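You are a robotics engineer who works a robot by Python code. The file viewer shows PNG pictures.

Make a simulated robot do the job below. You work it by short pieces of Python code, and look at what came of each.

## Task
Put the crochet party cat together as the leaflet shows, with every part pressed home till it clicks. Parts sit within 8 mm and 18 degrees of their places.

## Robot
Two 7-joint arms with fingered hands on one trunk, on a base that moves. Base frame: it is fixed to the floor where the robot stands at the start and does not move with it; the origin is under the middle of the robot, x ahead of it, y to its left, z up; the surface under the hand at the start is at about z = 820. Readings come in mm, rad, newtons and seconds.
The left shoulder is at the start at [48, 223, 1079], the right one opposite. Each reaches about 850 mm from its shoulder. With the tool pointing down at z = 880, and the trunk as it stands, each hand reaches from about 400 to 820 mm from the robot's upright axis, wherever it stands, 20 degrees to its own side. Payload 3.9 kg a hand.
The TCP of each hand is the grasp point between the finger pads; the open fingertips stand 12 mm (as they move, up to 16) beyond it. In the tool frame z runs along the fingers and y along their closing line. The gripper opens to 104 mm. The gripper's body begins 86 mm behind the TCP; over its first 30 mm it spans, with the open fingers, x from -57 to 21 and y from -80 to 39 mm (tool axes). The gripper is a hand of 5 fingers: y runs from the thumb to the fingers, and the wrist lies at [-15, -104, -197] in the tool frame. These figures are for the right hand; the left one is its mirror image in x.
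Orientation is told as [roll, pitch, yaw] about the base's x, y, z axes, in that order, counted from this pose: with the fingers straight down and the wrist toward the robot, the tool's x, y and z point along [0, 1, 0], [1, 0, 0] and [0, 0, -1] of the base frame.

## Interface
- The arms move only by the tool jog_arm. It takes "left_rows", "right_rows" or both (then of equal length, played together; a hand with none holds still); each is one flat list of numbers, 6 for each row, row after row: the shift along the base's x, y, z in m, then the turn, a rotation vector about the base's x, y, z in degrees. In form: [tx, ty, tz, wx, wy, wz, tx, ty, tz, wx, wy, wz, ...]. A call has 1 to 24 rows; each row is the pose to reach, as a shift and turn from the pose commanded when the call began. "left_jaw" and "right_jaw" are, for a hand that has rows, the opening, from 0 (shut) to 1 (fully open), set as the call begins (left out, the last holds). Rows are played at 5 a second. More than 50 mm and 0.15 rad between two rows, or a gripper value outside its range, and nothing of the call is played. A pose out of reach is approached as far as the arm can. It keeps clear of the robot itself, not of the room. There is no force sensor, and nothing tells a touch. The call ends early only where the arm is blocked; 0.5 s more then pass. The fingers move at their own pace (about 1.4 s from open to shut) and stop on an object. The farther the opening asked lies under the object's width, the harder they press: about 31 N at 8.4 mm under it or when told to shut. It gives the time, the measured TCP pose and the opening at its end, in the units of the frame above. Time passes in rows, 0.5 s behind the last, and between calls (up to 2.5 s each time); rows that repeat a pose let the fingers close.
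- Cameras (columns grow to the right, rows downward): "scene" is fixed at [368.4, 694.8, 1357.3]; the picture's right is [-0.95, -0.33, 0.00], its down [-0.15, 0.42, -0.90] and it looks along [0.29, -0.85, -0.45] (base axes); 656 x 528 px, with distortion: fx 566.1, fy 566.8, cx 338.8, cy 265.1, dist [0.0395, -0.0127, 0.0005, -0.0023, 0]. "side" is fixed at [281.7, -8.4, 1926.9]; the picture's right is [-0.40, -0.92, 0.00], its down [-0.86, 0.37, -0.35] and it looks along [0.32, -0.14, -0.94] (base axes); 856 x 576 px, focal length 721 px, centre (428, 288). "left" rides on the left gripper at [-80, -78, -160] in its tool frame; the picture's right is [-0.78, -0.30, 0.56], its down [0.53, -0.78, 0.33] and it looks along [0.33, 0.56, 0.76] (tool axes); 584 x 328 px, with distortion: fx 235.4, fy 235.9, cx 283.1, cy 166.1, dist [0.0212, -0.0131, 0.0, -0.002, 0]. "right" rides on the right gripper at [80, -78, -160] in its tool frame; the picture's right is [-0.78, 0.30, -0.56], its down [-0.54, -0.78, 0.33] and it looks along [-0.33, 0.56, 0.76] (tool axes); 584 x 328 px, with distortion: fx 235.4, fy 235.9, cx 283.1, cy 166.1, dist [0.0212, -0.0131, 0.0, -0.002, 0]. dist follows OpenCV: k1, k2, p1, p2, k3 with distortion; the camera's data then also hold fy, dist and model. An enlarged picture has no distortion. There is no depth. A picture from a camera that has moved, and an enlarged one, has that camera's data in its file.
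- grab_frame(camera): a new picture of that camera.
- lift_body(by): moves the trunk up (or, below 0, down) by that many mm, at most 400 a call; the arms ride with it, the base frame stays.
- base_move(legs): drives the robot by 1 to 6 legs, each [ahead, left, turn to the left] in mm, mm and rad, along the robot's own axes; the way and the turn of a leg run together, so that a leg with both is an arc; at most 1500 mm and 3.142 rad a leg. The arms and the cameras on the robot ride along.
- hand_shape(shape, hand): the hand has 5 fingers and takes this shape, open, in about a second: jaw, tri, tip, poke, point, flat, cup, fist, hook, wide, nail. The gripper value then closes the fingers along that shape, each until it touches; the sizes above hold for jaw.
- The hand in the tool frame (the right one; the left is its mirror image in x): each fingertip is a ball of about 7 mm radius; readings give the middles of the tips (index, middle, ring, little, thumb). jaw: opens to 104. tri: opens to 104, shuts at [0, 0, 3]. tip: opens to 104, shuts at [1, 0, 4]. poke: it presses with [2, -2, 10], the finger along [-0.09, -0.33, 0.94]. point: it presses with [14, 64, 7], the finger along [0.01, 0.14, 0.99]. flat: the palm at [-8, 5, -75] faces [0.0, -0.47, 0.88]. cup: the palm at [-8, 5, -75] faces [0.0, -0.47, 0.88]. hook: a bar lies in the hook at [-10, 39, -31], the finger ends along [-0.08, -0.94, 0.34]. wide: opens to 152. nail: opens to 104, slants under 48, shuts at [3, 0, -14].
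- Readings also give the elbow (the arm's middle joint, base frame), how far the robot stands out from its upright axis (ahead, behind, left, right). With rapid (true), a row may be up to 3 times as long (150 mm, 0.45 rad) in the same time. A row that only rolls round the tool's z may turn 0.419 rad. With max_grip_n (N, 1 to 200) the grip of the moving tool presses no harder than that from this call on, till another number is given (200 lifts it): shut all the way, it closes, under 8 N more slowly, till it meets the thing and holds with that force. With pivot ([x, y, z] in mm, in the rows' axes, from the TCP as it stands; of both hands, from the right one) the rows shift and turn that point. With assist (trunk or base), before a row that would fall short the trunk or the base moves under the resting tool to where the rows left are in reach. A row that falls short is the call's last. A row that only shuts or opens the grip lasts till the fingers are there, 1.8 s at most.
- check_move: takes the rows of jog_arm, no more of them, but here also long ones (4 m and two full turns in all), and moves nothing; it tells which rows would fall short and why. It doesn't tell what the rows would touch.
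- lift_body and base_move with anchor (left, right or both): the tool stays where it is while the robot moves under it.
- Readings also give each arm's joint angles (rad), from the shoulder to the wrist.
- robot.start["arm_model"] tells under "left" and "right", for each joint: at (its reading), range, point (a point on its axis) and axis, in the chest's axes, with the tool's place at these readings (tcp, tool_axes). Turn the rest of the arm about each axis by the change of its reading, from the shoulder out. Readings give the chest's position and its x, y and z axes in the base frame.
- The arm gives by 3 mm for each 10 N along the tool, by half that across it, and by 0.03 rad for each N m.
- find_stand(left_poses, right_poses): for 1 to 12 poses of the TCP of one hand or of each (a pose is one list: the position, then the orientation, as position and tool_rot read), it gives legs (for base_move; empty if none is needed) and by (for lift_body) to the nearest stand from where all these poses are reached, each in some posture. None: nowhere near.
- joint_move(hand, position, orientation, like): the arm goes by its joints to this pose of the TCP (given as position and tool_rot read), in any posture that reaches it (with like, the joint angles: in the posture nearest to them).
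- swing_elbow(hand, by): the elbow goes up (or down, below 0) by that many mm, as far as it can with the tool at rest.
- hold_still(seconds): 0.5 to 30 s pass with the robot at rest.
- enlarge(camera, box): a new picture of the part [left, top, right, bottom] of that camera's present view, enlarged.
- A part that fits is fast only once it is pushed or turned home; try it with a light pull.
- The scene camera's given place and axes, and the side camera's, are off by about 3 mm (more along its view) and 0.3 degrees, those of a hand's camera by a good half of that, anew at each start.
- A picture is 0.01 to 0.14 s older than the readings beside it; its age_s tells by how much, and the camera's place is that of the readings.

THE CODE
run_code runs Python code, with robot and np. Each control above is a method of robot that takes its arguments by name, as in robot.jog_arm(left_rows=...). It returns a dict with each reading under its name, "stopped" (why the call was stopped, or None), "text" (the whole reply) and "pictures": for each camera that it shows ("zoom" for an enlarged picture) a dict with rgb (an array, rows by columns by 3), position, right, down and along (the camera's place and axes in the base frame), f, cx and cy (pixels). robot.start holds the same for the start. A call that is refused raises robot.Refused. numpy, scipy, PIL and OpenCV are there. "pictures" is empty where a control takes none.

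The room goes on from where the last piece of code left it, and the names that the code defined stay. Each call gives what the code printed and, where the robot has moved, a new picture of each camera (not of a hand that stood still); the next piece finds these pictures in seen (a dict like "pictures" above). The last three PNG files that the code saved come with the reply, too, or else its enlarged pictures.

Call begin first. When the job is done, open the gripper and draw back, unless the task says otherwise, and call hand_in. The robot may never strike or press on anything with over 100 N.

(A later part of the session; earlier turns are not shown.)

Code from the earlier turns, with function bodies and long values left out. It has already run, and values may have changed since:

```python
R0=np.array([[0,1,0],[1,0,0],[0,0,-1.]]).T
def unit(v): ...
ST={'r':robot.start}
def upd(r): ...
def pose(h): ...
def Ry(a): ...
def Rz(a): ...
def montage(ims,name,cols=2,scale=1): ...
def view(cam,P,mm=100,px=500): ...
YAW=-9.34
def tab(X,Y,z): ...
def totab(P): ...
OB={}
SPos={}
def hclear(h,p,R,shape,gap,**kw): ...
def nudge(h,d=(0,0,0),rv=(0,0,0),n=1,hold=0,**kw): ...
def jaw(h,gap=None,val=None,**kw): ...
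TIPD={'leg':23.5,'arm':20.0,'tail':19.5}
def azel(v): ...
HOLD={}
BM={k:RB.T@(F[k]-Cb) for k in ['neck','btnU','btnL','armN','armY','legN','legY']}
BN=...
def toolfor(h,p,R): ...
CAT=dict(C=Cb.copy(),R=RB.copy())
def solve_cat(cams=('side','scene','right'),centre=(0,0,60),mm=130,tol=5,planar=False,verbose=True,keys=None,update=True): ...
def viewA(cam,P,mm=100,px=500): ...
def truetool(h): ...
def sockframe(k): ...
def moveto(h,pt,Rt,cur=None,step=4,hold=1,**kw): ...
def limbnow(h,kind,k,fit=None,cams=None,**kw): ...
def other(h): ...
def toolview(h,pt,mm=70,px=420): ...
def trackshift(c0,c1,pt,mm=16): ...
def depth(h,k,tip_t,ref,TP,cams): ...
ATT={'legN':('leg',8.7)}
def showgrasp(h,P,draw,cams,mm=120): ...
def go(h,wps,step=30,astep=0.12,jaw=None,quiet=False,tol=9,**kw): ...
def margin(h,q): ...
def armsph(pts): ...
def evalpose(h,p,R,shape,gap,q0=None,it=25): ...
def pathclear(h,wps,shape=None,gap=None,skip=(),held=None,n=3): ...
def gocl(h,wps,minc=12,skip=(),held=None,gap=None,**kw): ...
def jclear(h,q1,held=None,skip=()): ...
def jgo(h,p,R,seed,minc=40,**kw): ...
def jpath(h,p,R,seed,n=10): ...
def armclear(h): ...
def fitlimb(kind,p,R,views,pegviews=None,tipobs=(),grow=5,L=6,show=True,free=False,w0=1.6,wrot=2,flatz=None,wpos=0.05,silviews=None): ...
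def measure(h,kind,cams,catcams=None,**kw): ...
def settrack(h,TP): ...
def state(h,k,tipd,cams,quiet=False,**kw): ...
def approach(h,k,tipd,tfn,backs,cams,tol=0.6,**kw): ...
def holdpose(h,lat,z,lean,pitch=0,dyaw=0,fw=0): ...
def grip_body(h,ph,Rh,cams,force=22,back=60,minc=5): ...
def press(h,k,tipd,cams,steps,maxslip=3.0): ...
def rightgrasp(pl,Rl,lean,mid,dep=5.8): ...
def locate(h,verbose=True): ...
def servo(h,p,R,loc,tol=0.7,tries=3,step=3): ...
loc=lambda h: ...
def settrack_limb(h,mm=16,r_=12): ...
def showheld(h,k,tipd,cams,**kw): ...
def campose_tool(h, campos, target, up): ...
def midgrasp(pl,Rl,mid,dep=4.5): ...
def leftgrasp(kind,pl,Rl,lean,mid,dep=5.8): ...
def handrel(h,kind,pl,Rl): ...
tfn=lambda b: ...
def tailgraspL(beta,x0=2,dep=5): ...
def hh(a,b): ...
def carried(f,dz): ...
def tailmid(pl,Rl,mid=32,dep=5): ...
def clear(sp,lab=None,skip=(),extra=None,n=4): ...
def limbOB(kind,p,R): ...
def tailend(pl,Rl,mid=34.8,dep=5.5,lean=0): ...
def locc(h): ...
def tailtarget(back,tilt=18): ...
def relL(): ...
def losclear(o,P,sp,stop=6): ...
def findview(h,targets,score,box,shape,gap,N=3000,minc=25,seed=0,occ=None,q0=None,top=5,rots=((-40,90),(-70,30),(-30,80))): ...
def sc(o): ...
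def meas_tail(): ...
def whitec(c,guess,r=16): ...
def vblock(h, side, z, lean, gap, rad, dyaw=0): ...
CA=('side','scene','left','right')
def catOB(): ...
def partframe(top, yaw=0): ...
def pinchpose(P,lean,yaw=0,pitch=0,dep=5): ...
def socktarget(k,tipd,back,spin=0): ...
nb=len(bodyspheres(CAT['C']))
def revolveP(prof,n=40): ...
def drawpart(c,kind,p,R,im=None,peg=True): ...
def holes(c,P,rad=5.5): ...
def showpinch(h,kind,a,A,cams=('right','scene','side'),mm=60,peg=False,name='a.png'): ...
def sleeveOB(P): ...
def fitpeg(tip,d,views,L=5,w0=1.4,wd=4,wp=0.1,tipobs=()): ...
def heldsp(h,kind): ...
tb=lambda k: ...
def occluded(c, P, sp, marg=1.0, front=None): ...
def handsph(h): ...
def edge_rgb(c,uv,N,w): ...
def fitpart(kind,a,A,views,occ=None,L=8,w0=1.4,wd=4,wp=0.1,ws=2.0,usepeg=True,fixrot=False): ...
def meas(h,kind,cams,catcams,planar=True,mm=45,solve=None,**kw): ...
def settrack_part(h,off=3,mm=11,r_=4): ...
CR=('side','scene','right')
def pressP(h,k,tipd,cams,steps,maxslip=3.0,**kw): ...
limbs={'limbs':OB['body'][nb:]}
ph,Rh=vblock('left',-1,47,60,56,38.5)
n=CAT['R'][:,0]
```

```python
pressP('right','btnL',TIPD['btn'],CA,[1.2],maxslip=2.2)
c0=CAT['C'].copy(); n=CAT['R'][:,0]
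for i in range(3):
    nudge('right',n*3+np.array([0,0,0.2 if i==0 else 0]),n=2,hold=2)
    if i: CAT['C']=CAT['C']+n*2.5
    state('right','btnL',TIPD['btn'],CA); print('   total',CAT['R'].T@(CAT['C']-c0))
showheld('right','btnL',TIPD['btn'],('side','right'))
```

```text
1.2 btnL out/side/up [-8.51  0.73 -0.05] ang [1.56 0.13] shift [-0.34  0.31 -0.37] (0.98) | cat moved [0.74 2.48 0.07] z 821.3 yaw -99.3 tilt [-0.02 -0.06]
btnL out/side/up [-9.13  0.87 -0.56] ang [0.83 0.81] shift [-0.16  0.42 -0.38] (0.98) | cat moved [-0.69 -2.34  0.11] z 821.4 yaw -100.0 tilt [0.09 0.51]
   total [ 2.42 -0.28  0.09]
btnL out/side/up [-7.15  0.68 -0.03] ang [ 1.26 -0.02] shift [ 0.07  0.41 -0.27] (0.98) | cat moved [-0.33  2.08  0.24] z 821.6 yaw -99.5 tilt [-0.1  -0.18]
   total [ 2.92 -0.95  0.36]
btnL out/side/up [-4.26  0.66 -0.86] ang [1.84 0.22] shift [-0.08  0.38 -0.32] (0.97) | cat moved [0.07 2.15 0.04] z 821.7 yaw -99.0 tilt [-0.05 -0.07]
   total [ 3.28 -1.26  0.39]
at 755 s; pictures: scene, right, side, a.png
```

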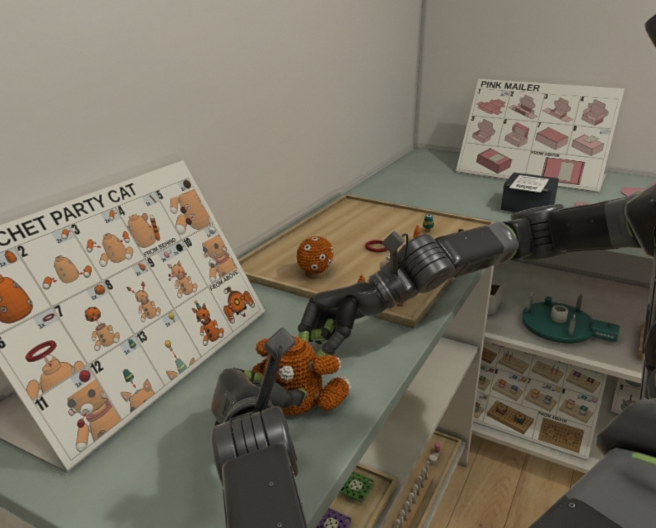

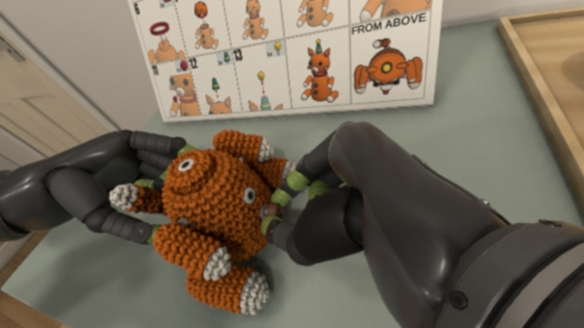

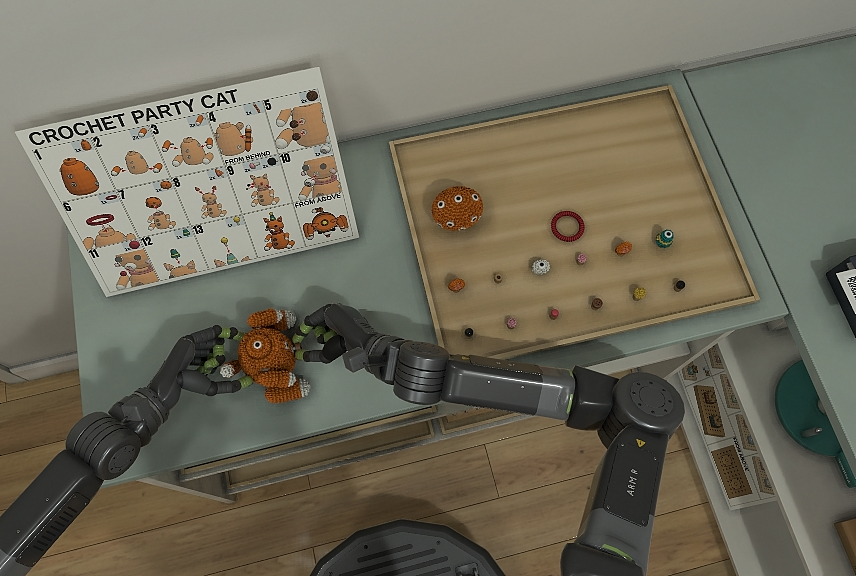

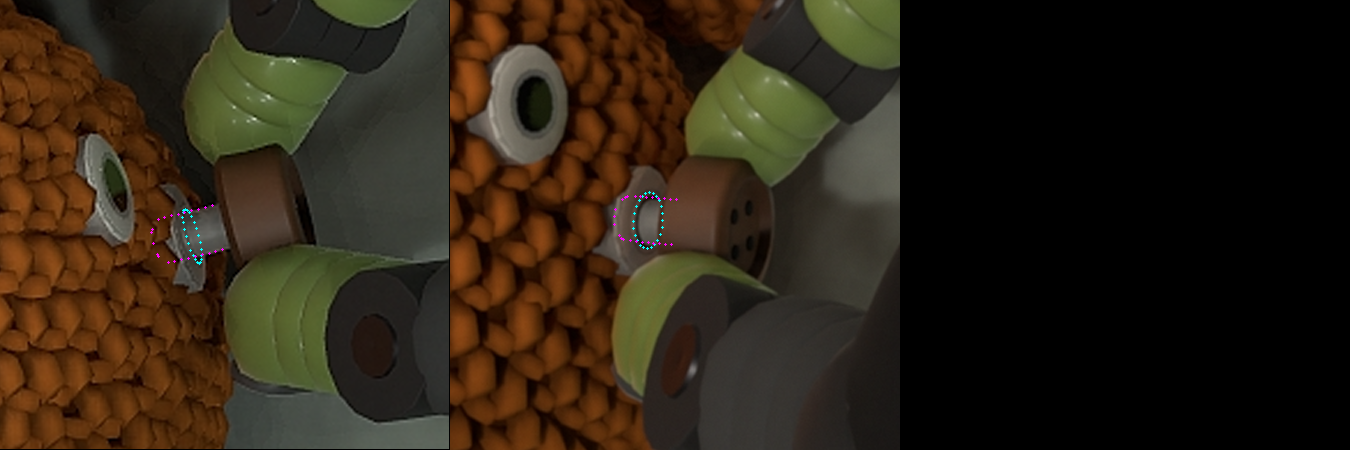

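```python
print(ST['r']['left_fingertips'])
pressP('right','btnL',TIPD['btn'],CA,[3,3,1.5,1.5,1.5,1.5,1.5],maxslip=2.2)
print(ST['r']['left_fingertips'],ST['r']['right_fingertips'],CAT['R'].T@(truetool('left')[0]-ph))
showheld('right','btnL',TIPD['btn'],('side','right'))
```

```text
[[0.5, 33.8, 3.8], [9.3, -3.0, -48.1], [25.3, -6.9, -56.6], [35.5, -7.6, -62.8], [-0.4, -34.7, 2.6]]
  3.0 btnL out/side/up [-7.08  0.77 -0.53] ang [1.99 0.31] shift [-0.17  0.39 -0.36] (0.98) | cat moved [ 0.12 -0.07 -0.57] z 821.1 yaw -98.9 tilt [0.01 0.02]
  6.0 btnL out/side/up [-9.93  1.75 -1.19] ang [1.63 0.26] shift [-0.17  0.12 -0.16] (0.98) | cat moved [-0.03  0.42  0.97] z 822.1 yaw -98.9 tilt [-0.    0.03]
  7.5 btnL out/side/up [-8.07  0.18  0.06] ang [1.8  0.35] shift [-0.26  0.02 -0.13] (0.98) | cat moved [ 0.58  1.22 -0.48] z 821.6 yaw -98.9 tilt [0.05 0.1 ]
  9.0 btnL out/side/up [-8.15  0.14  0.04] ang [1.75 0.29] shift [-0.26  0.04 -0.14] (0.98) | cat moved [0.17 0.69 0.38] z 822.0 yaw -98.9 tilt [0.01 0.06]
 10.5 btnL out/side/up [-9.17  0.66 -0.4 ] ang [1.05 0.99] shift [-0.28  0.03 -0.14] (0.98) | cat moved [-0.19 -0.74  0.16] z 822.1 yaw -99.7 tilt [0.15 0.74]
 12.0 btnL out/side/up [-8.22  0.53 -0.25] ang [ 2.04 -0.26] shift [-0.25  0.02 -0.12] (0.98) | cat moved [ 0.58  2.47 -0.17] z 822.0 yaw -98.8 tilt [-0.1  -0.52]
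 13.5 btnL out/side/up [-8.37  0.16 -0.34] ang [2.1  0.18] shift [-0.31 -0.16 -0.01] (0.98) | cat moved [ 0.44  0.38 -0.16] z 821.8 yaw -98.9 tilt [0.04 0.03]
[[1.2, 35.1, 3.9], [9.3, -3.0, -48.1], [25.3, -6.9, -56.6], [35.5, -7.6, -62.8], [1.3, -34.8, 3.3]] [[1.0, 11.4, 4.0], [-7.5, -1.9, -58.1], [-25.0, -3.8, -66.3], [-36.5, -6.1, -69.5], [1.0, -13.5, 3.4]] [-1.6  -0.95  1.67]
at 760 s; pictures: scene, right, side, a.png
```

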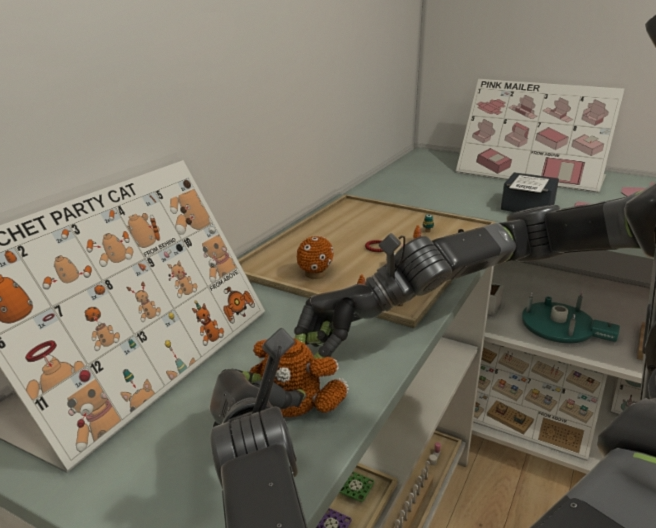

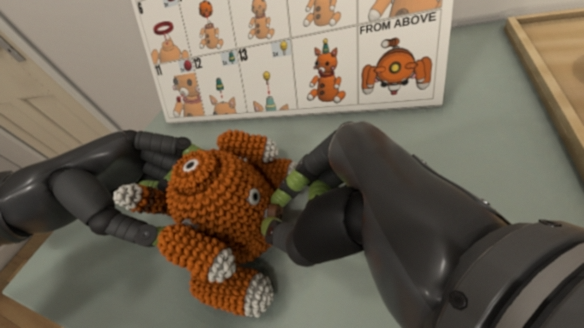

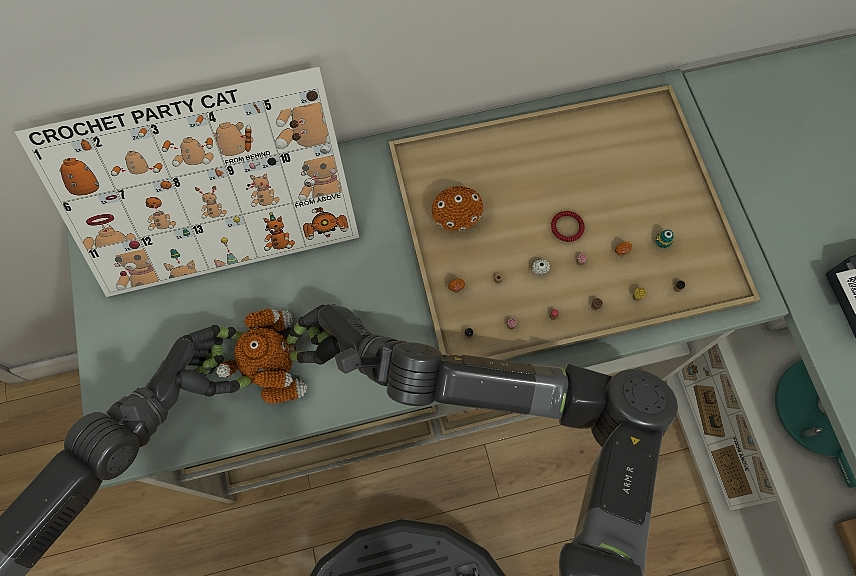

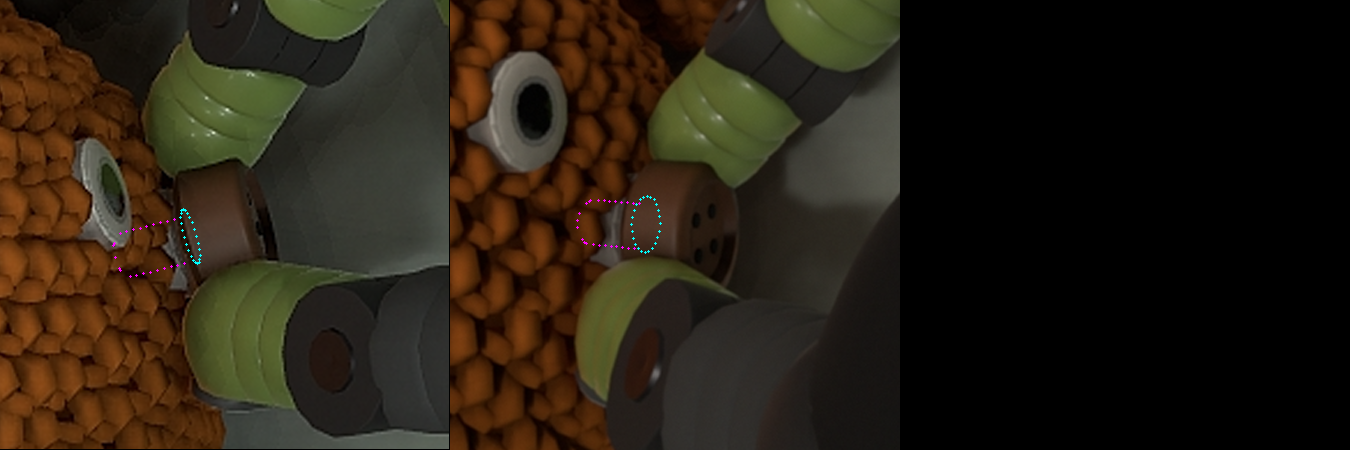

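```python
c0=CAT['C'].copy(); n=CAT['R'][:,0]
for i,d_ in enumerate((4,4,3,3)):
    nudge('right',n*d_+np.array([0,0,0.4 if i<2 else 0]),n=3,hold=2)
    CAT['C']=CAT['C']+n*1.5
    solve_cat(CA,verbose=False); state('right','btnL',TIPD['btn'],CA); print('   total',CAT['R'].T@(CAT['C']-c0))
showheld('right','btnL',TIPD['btn'],('side','right'))
```

```text
btnL out/side/up [-9.46  0.71 -1.11] ang [ 1.77 -0.02] shift [ 0.   -0.09  0.07] (0.98) | cat moved [-0.3  -1.49  0.2 ] z 821.8 yaw -98.9 tilt [-0.02 -0.12]
   total [ 0.51 -0.12  0.  ]
btnL out/side/up [-7.9   0.46 -0.16] ang [0.81 0.24] shift [ 0.37 -0.1   0.24] (0.98) | cat moved [ 0.2   1.   -0.18] z 821.8 yaw -99.9 tilt [0.02 0.08]
   total [ 2.9  -0.7  -0.03]
btnL out/side/up [-7.53  0.49 -0.54] ang [2.21 0.37] shift [0.35 0.03 0.13] (0.98) | cat moved [-0.03  0.2  -0.02] z 821.6 yaw -98.6 tilt [0.01 0.12]
   total [ 4.42 -0.8  -0.19]
btnL out/side/up [-5.04  0.52 -1.06] ang [3.43 0.28] shift [ 0.11 -0.08  0.11] (0.97) | cat moved [-0.12 -0.35 -0.08] z 821.3 yaw -97.3 tilt [0.   0.06]
   total [ 4.98 -1.15 -0.47]
at 765 s; pictures: scene, right, side, a.png
```

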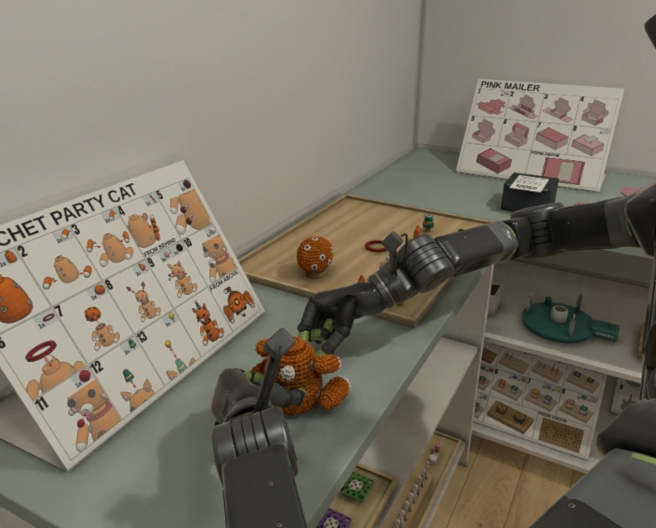

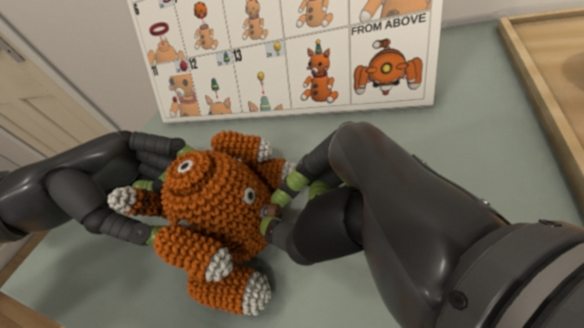

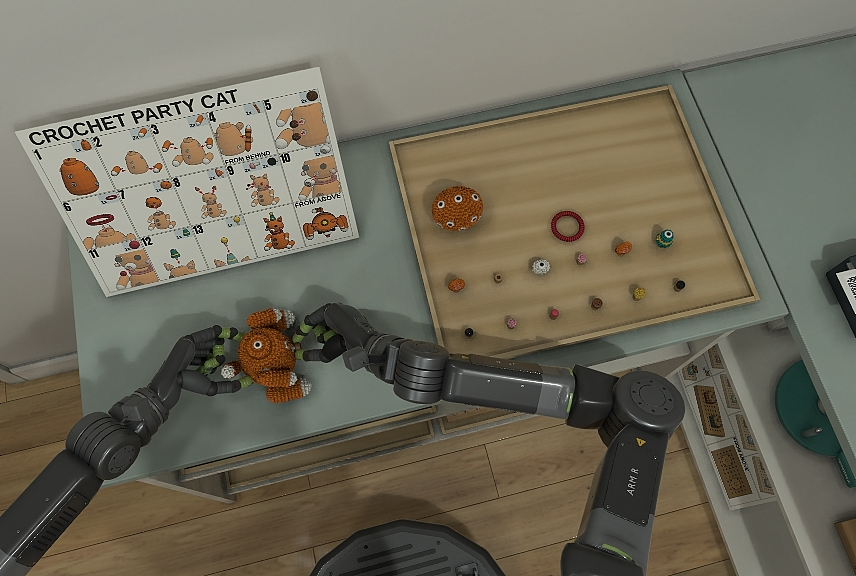

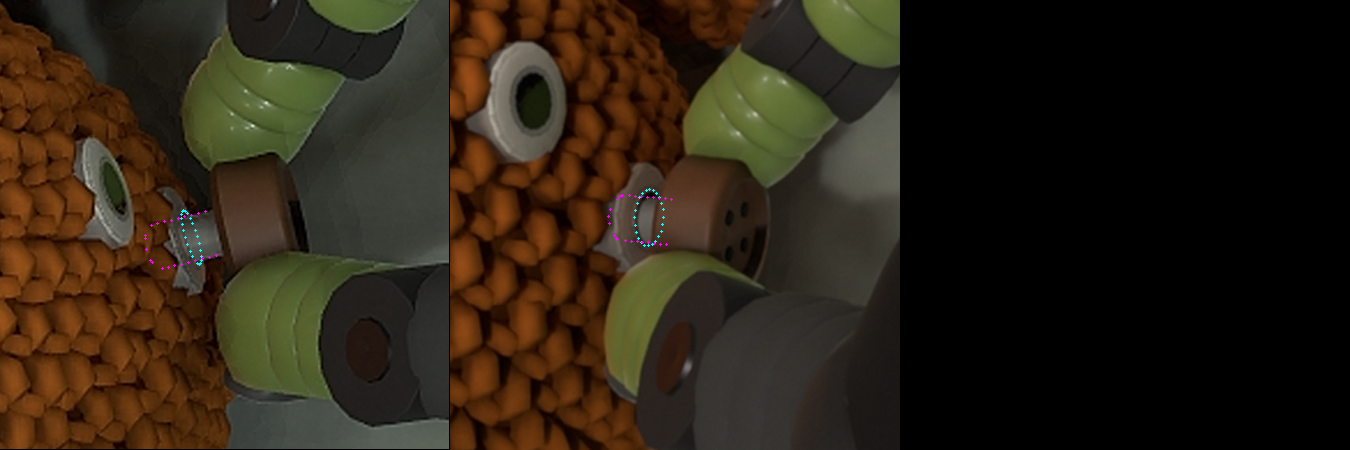

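```python
nudge('right',np.array([0,0,0.7]),hold=1)
pressP('right','btnL',TIPD['btn'],CA,[2,2,1.5],maxslip=2.2)
jaw('right',gap=16); jaw('right',gap=24)
s,Qs=sockframe('btnL'); n=Qs[:,0]
nudge('right',n*28+np.array([0,0,4]),n=7,hold=1)
r=upd(robot.hand_shape(shape='poke',hand='right')); print(r['right_fingertips'],r['right_finger_gap'])
def meas_seated(k,kind,cams,d0=8,catcams=None,planar=False,solve=None,mm=45,**kw):
    (solve or (lambda:solve_cat(catcams or CA,verbose=False,planar=planar)))()
    a,A=socktarget(k,TIPD[kind],-d0); vv=[viewA(c,a+A[:,1]*5,mm,450) for c in cams]
    a,A=fitpart(kind,a,A,vv,occ=np.vstack([handsph('left'),handsph('right')]),usepeg=False,**kw)
    s,Qs=sockframe(k); print(k,'seated',Qs.T@(a+A[:,1]*TIPD[kind]-s),'top',Qs.T@(a-s),np.degrees(Qs.T@A[:,1])[1:]); return a,A
a,A=meas_seated('btnL','btn',('right','side'),wd=15)
```

```text
2.0 btnL out/side/up [-5.54  0.32 -0.45] ang [2.58 0.04] shift [-0.13 -0.02 -0.04] (0.97) | cat moved [-0.34  0.05  0.43] z 821.8 yaw -98.2 tilt [-0.01 -0.11]
  4.0 btnL out/side/up [-7.88  0.59 -0.66] ang [2.54 0.3 ] shift [-0.07 -0.01 -0.03] (0.98) | cat moved [ 0.3  -0.11 -1.13] z 820.6 yaw -98.2 tilt [0.03 0.04]
  5.5 btnL out/side/up [-7.95  0.2  -0.19] ang [2.55 0.23] shift [-0.35 -0.04 -0.13] (0.98) | cat moved [0.1  0.41 0.18] z 820.8 yaw -98.2 tilt [0.01 0.03]
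right gap 17.2 [[-0.3, 15.2, 4.7], [-7.5, -1.9, -58.1], [-25.0, -3.8, -66.3], [-36.5, -6.1, -69.5], [0.0, -17.4, 2.6]]
right gap 25.6 [[-0.3, 20.4, 3.9], [-8.8, -3.6, -48.9], [-24.7, -6.5, -57.4], [-36.6, -8.4, -62.7], [-0.2, -20.3, 2.6]]
[[1.3, 1.8, 2.4], [-9.0, -2.4, -41.8], [-24.5, -7.0, -50.0], [-37.0, -9.3, -55.5], [12.5, -1.7, -36.9]] 0.2
btnL seated [-8.85  0.54 -1.25] top [ 7.52 -0.25 -0.59] [ 2.75 -2.31]
at 773 s; pictures: scene, right, side, fit.png
```

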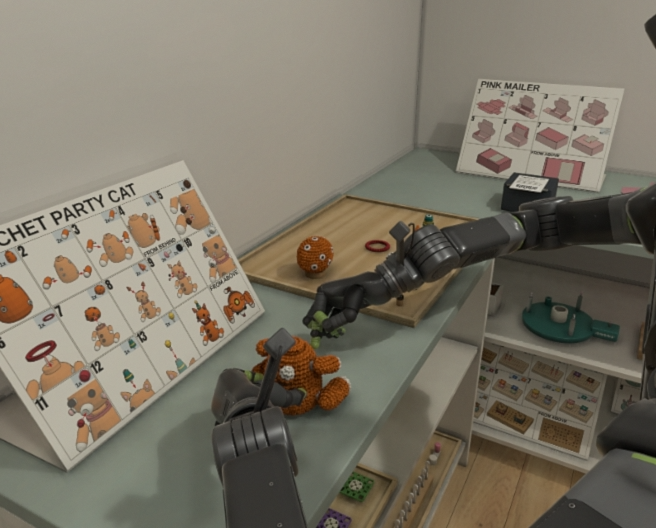

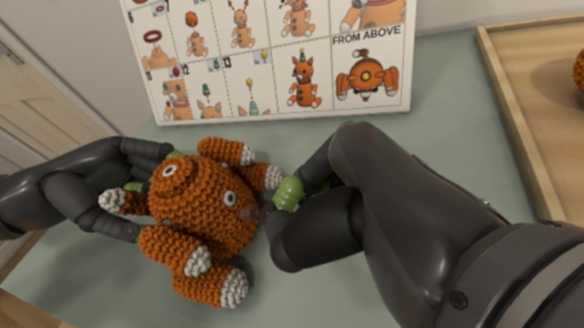

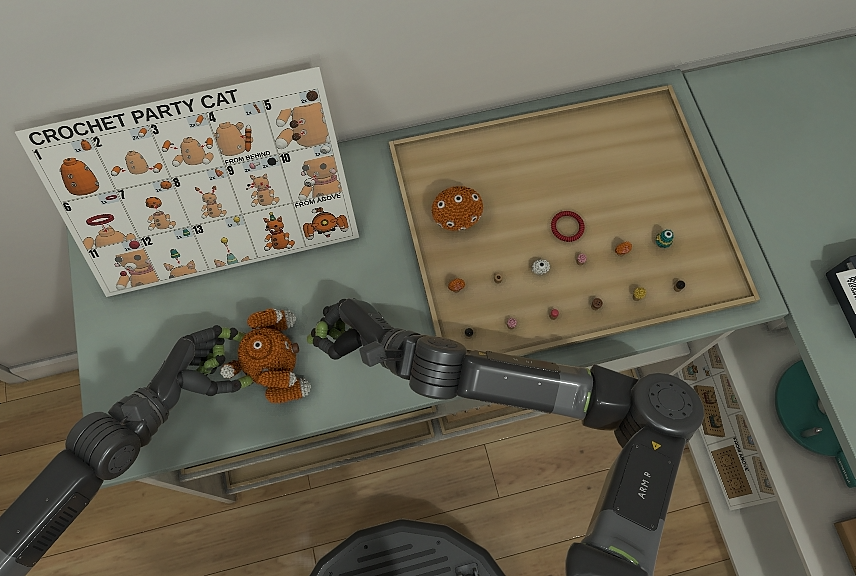

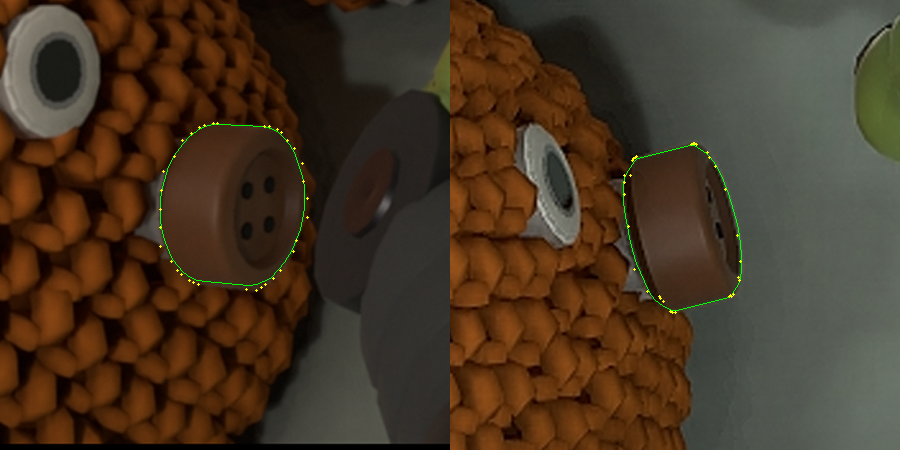

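```python
PK=np.array([2.,1.,3.])
def pokepose(h,k,top,R,back):
    s,Qs=sockframe(k); pk=PK*([1,1,1] if h=='right' else [-1,1,1]); return s+Qs[:,0]*(top+7+back)-R@pk,R
def pokestate(h,k,cams,ref=None,**kw):
    solve_cat(cams,verbose=False,**kw); p,R=truetool(h); s,Qs=sockframe(k); o='left' if h=='right' else 'right'
    e=Qs.T@(p+R@np.array(ST['r'][h+'_fingertips'][0])-s)-[7,0,0]; po=truetool(o)[0]
    print('ball',e,'cat',totab(CAT['C']),'yaw',azel(CAT['R'][:,0])[0],'tilt',np.degrees(CAT['R'][:2,2]),'other gave',None if ref is None else Qs.T@(po-ref),'tip',ST['r'][h+'_fingertips'][0]); return e,po
p,R=pose('right')
moveto('right',*pokepose('right','btnL',7.5,R,8),step=5,hold=2); e,ref=pokestate('right','btnL',CA)
moveto('right',*pokepose('right','btnL',7.5,R,2),step=2,hold=2); e,ref=pokestate('right','btnL',CA)
n=sockframe('btnL')[1][:,0]
for i in range(4):
    nudge('right',-n*3,n=2,hold=2); e,_=pokestate('right','btnL',CA,ref)
s=sockframe('btnL')[0]; montage([view(c,s+n*8,60,450) for c in ('side','right')],'a.png',2)
```

```text
ball [14.13 -1.06 -0.98] cat [610.44 206.9  821.14] yaw -98.4 tilt [-0.01 -0.05] other gave None tip [2.4, -1.5, 3.0]
ball [ 9.78 -2.89  0.02] cat [610.46 206.9  821.04] yaw -98.4 tilt [-0.   -0.03] other gave None tip [2.4, -1.5, 3.0]
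ball [ 8.56 -0.86  0.4 ] cat [610.61 207.59 820.71] yaw -98.4 tilt [0.02 0.04] other gave [-0.38 -0.02 -0.06] tip [2.1, -0.5, 3.5]
ball [ 8.4  -1.92  0.33] cat [611.14 208.83 820.81] yaw -97.8 tilt [0.05 0.19] other gave [-1.53  0.24  0.72] tip [2.1, -0.5, 3.5]
ball [ 7.83 -1.62 -0.03] cat [611.34 210.23 821.26] yaw -97.8 tilt [0.08 0.47] other gave [-2.17  0.41  1.23] tip [2.1, -0.5, 3.5]
ball [ 8.71 -0.73  0.73] cat [611.29 212.62 822.  ] yaw -97.6 tilt [-0.02 -0.09] other gave [-2.39  0.71  1.68] tip [2.2, 0.8, 3.3]
at 780 s; pictures: scene, right, side, a.png
```

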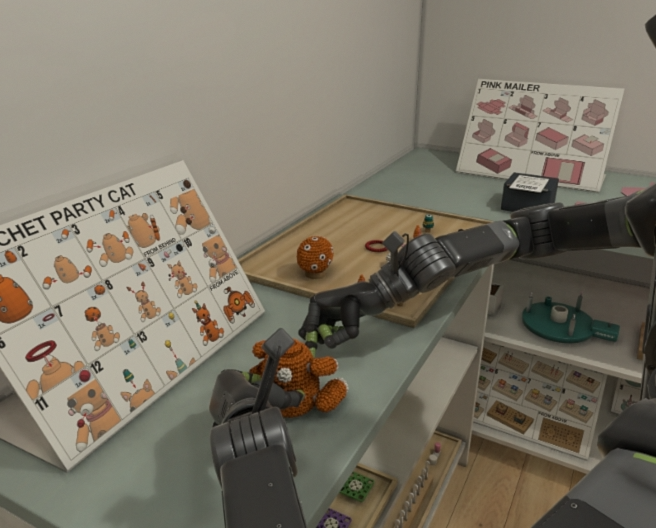

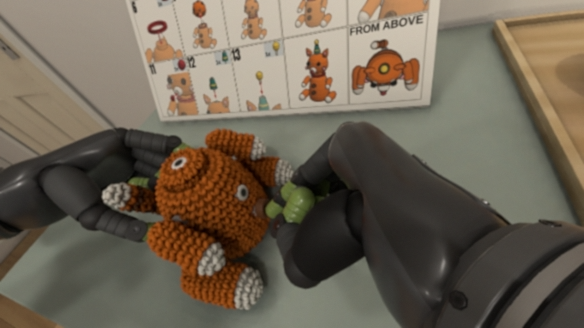

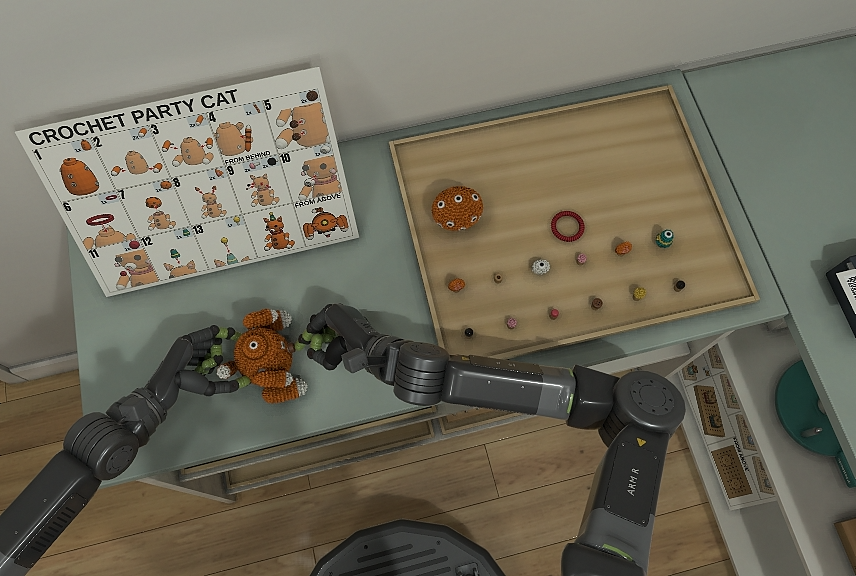

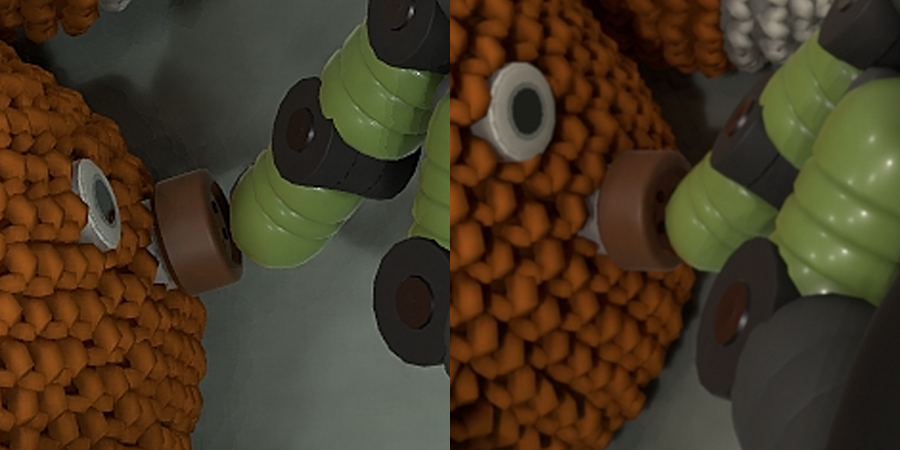

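```python
nudge('right',n*12,n=6,hold=1); nudge('right',n*22,n=5,hold=1)
CAT['C']=CAT['C']+n*4*[1,1,0]; solve_cat(CA,verbose=False)
upd(robot.hand_shape(shape='tip',hand='right')); jaw('right',gap=27)
a,A=meas_seated('btnL','btn',('right','side'),wd=15,planar=True)
HB0=(np.array([-1.81,0,0.9]),np.array([[-0.848,0.53,0],[0,0,1.],[0.53,0.848,0]]))
HOLD['right']=HB0
def locA(h): solve_cat(CA,planar=True,verbose=False); return truetool(h)
pg,Rg=toolfor('right',*socktarget('btnL',TIPD['btn'],-8.9))
servo('right',pg+n*8,Rg,locA,step=5,tol=1); servo('right',pg+n*0.3,Rg,locA,step=2,tol=0.6)
a,A=socktarget('btnL',TIPD['btn'],-8.9); showpinch('right','btn',a,A,cams=('right','side'))
```

```text
right gap 27.7 [[-0.3, 22.1, 3.8], [-9.3, -4.3, -47.1], [-25.0, -7.9, -55.7], [-36.1, -8.6, -62.5], [0.2, -21.4, 2.9]]
btnL seated [-8.93  0.34 -1.18] top [ 7.44  0.13 -0.12] [ 0.76 -3.7 ]
servo right err(tool) [-0.02 -0.06 -0.36]
servo right err(tool) [-0.39 -0.08 -0.11]
at 790 s; pictures: scene, right, side, fit.png, a.png
```

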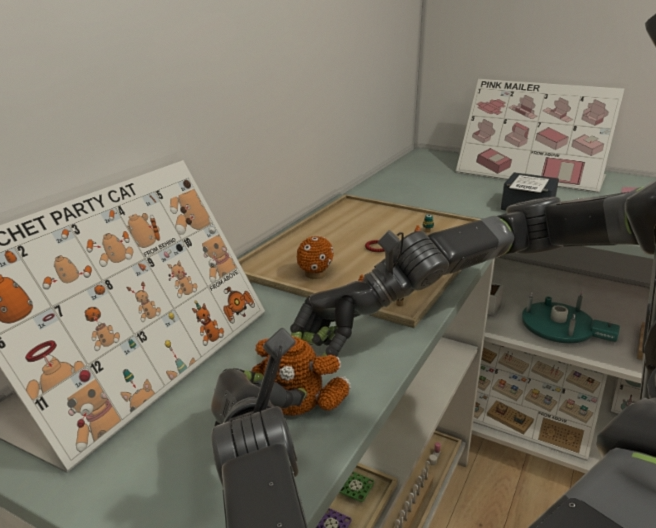

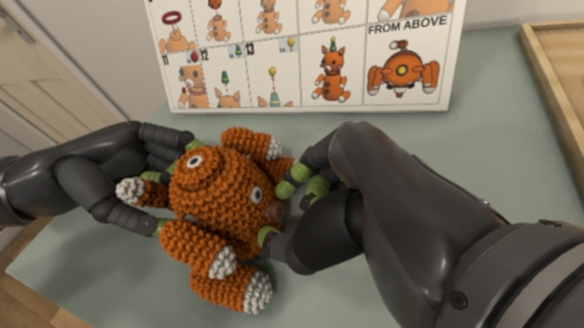

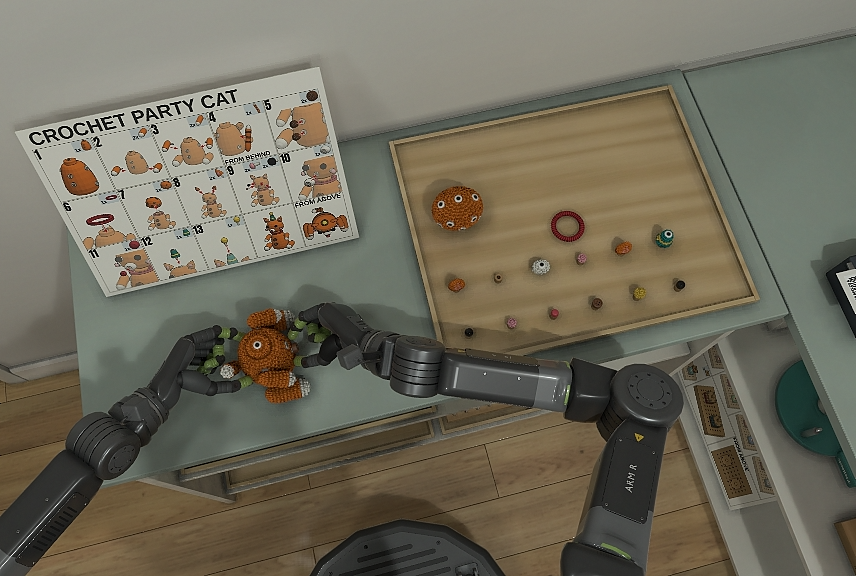

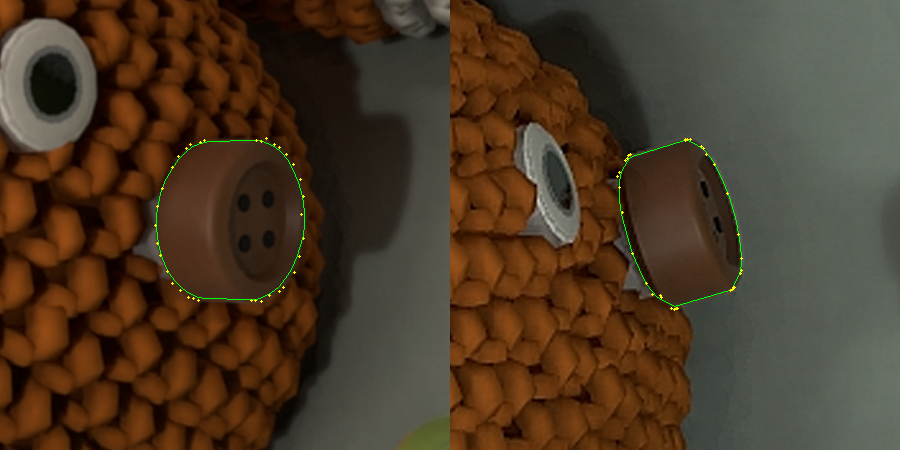

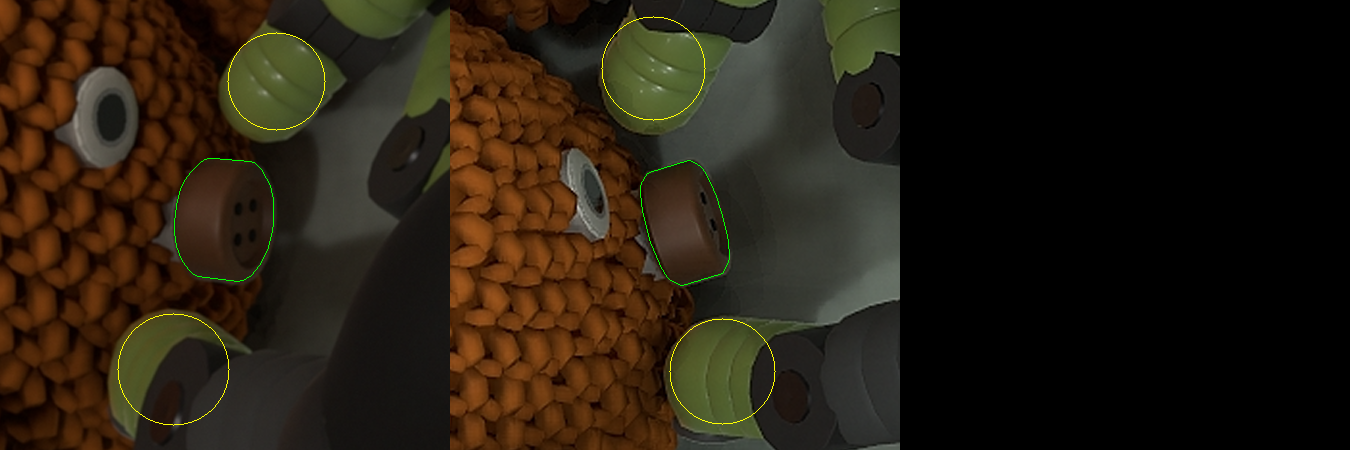

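```python
def pulltest(h,k,kind,cams,steps=(3.5,3.5),horiz=True,**kw):
    solve_cat(cams,verbose=False,**kw); p,R=truetool(h); a,A=socktarget(k,TIPD[kind],-8.9); HOLD[h]=(R.T@(a-p),R.T@A); settrack_part(h,off=2,mm=9)
    n=sockframe(k)[1][:,0]; n=unit(n*[1,1,0]) if horiz else n; c0=CAT['C'].copy()
    for d_ in steps:
        nudge(h,n*d_,n=3,hold=2); CAT['C']=CAT['C']+n*d_*0.5
        solve_cat(cams,verbose=False,**kw); state(h,k,TIPD[kind],cams,**kw); print('   body followed',(CAT['C']-c0)@n)
    return n
jaw('right',gap=8,max_grip_n=5); jaw('right',val=0,max_grip_n=8)
n=pulltest('right','btnL','btn',CA)
showheld('right','btnL',TIPD['btn'],('side','right'))
```

```text
right gap 13.3 [[-0.2, 14.8, 4.0], [-9.0, -3.5, -52.5], [-24.9, -6.7, -59.7], [-36.7, -7.4, -65.8], [0.4, -12.6, 3.6]]
right gap 13.0 [[1.6, 13.7, 3.7], [-9.1, -2.6, -54.2], [-25.5, -5.1, -62.0], [-36.0, -6.9, -68.1], [0.4, -12.6, 3.6]]
btnL out/side/up [-7.83 -0.61  0.39] ang [ 1.   -0.98] shift [ 0.53 -0.19  0.37] (0.99) | cat moved [-0.03  0.39  0.01] z 821.7 yaw -96.7 tilt [-0.13 -1.01]
   body followed -0.10309194321777926
btnL out/side/up [-8.65  0.31  0.29] ang [ 0.19 -0.12] shift [ 0.5  -0.24  0.4 ] (0.99) | cat moved [-0.01 -0.14 -0.01] z 821.5 yaw -97.6 tilt [-0.   -0.01]
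   body followed 4.976450502767153
at 795 s; pictures: scene, right, side, a.png
```

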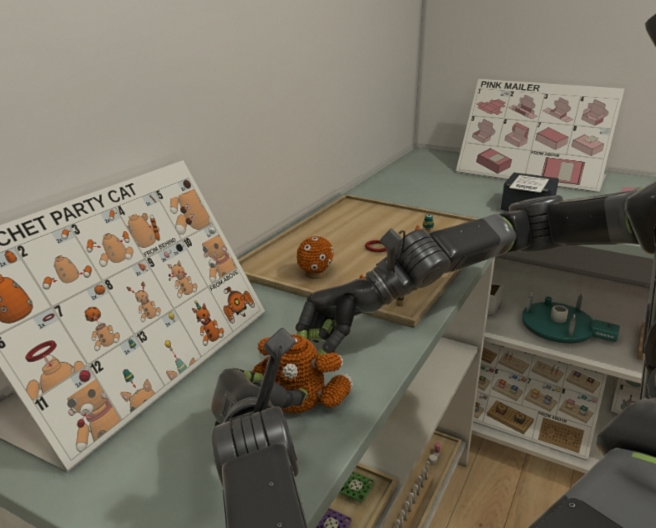

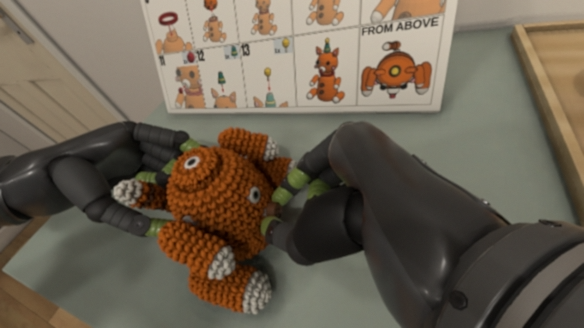

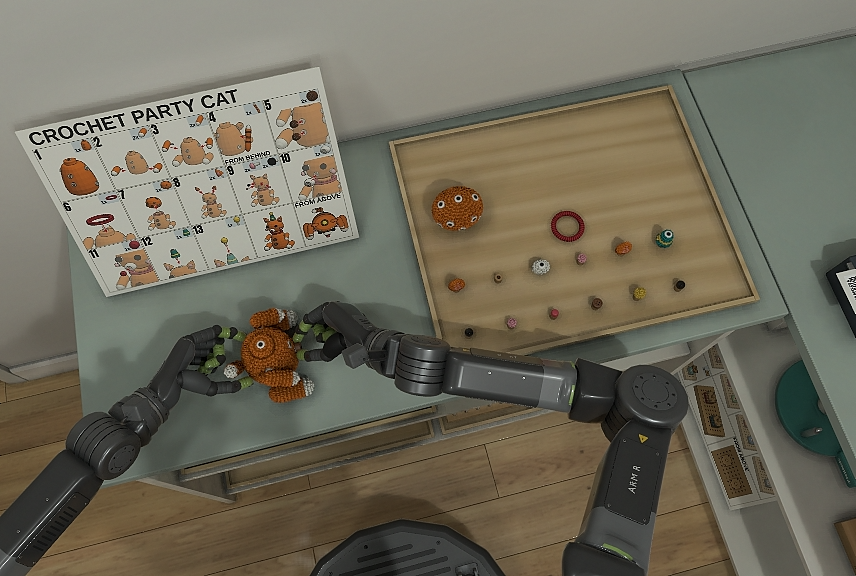

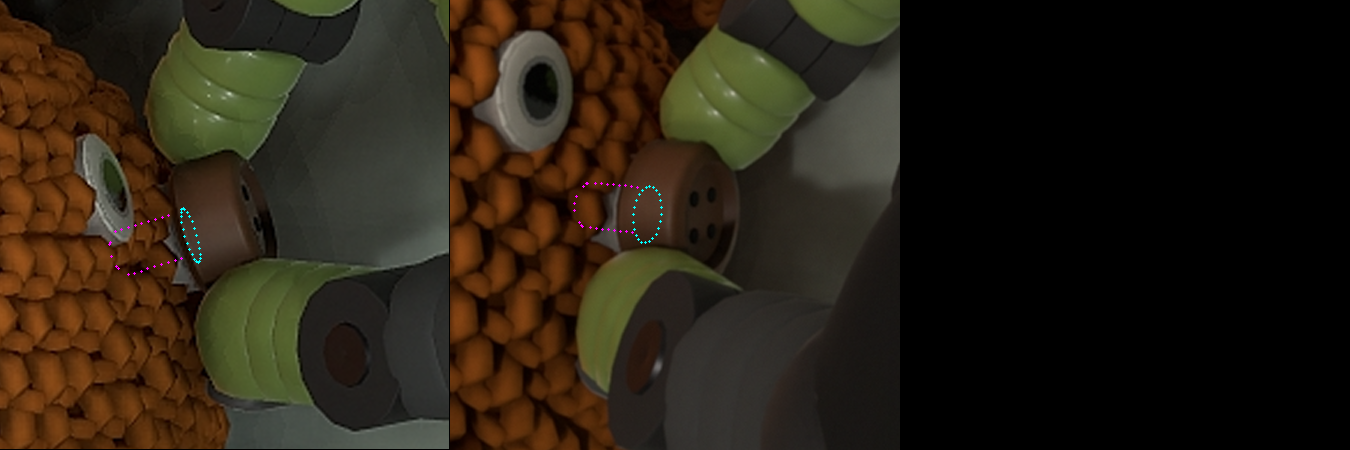

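```python
nudge('right',n*3,n=2,hold=2); CAT['C']=CAT['C']+n*3; solve_cat(CA,verbose=False); state('right','btnL',TIPD['btn'],CA)
nudge('right',-n*6+np.array([0,0,-0.4]),n=4,hold=2); CAT['C']=CAT['C']-n*6
jaw('right',gap=20); jaw('right',gap=32)
nudge('right',n*35+np.array([0,0,15]),n=6)
solve_cat(CA,planar=True)
ATT['btnL']=('sph',[list(BM['btnL']+BN['btnL']*3)+[6]]); catOB()
BM0=dict(BM); BN0=dict(BN)
K='btnB'; SPos[K][2]=848.3
pg,Rg=pinchpose(SPos[K]-[0,0,3.3],32,dep=3.9)
p,R=pose('right')
gocl('right',[(p+n*30+[0,0,70],R),(tab(600,-80,975),Rz(YAW)@R0),(pg+[0,0,110],Rg),(pg+[0,0,30],Rg)],step=20,astep=0.1,skip=(K,))
p,R=locate('right')
a,A=partframe(SPos[K]); showpinch('right','btn',a,A)
```

```text
btnL out/side/up [-8.43  0.28  0.38] ang [ 0.21 -0.01] shift [ 0.67 -0.22  0.46] (0.99) | cat moved [0.02 0.12 0.01] z 821.6 yaw -97.6 tilt [0.   0.01]
right gap 18.7 [[-0.1, 17.0, 3.5], [-8.0, -1.8, -51.8], [-24.7, -7.2, -56.0], [-36.4, -9.3, -64.8], [-0.6, -16.3, 3.5]]
right gap 31.5 [[-0.6, 22.8, 4.3], [-8.4, -4.3, -47.9], [-24.9, -7.5, -55.3], [-35.7, -7.7, -61.3], [-0.2, -24.8, 3.2]]
cat [634.57 102.85 821.01] yaw -97.3 tilt [-0. -0.] moved [-0.68 -1.92 -0.58] sd [0.09 0.06 0.1 ] obs {'side': ['neck', 'btnU'], 'scene': [], 'left': ['neck'], 'right': ['neck', 'btnU']} rms 0.04
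clear [(35.5, 'rim', 'ttip', 28), (40.4, 'tray', 'itip', 28), (46.9, 'table', 'itip', 28)]
right at [ 514.9 -402.7  878.6] err [-1.45  1.34 -0.29] [ 0.1   0.1  -0.12] gap 32.1 q [ 1.63  1.37 -1.64  2.11  0.67 -1.35  0.7 ]
locate ['muzTop'] [-0.42 -0.27  0.65] rms 0.03
at 809 s; pictures: scene, right, side, a.png
```

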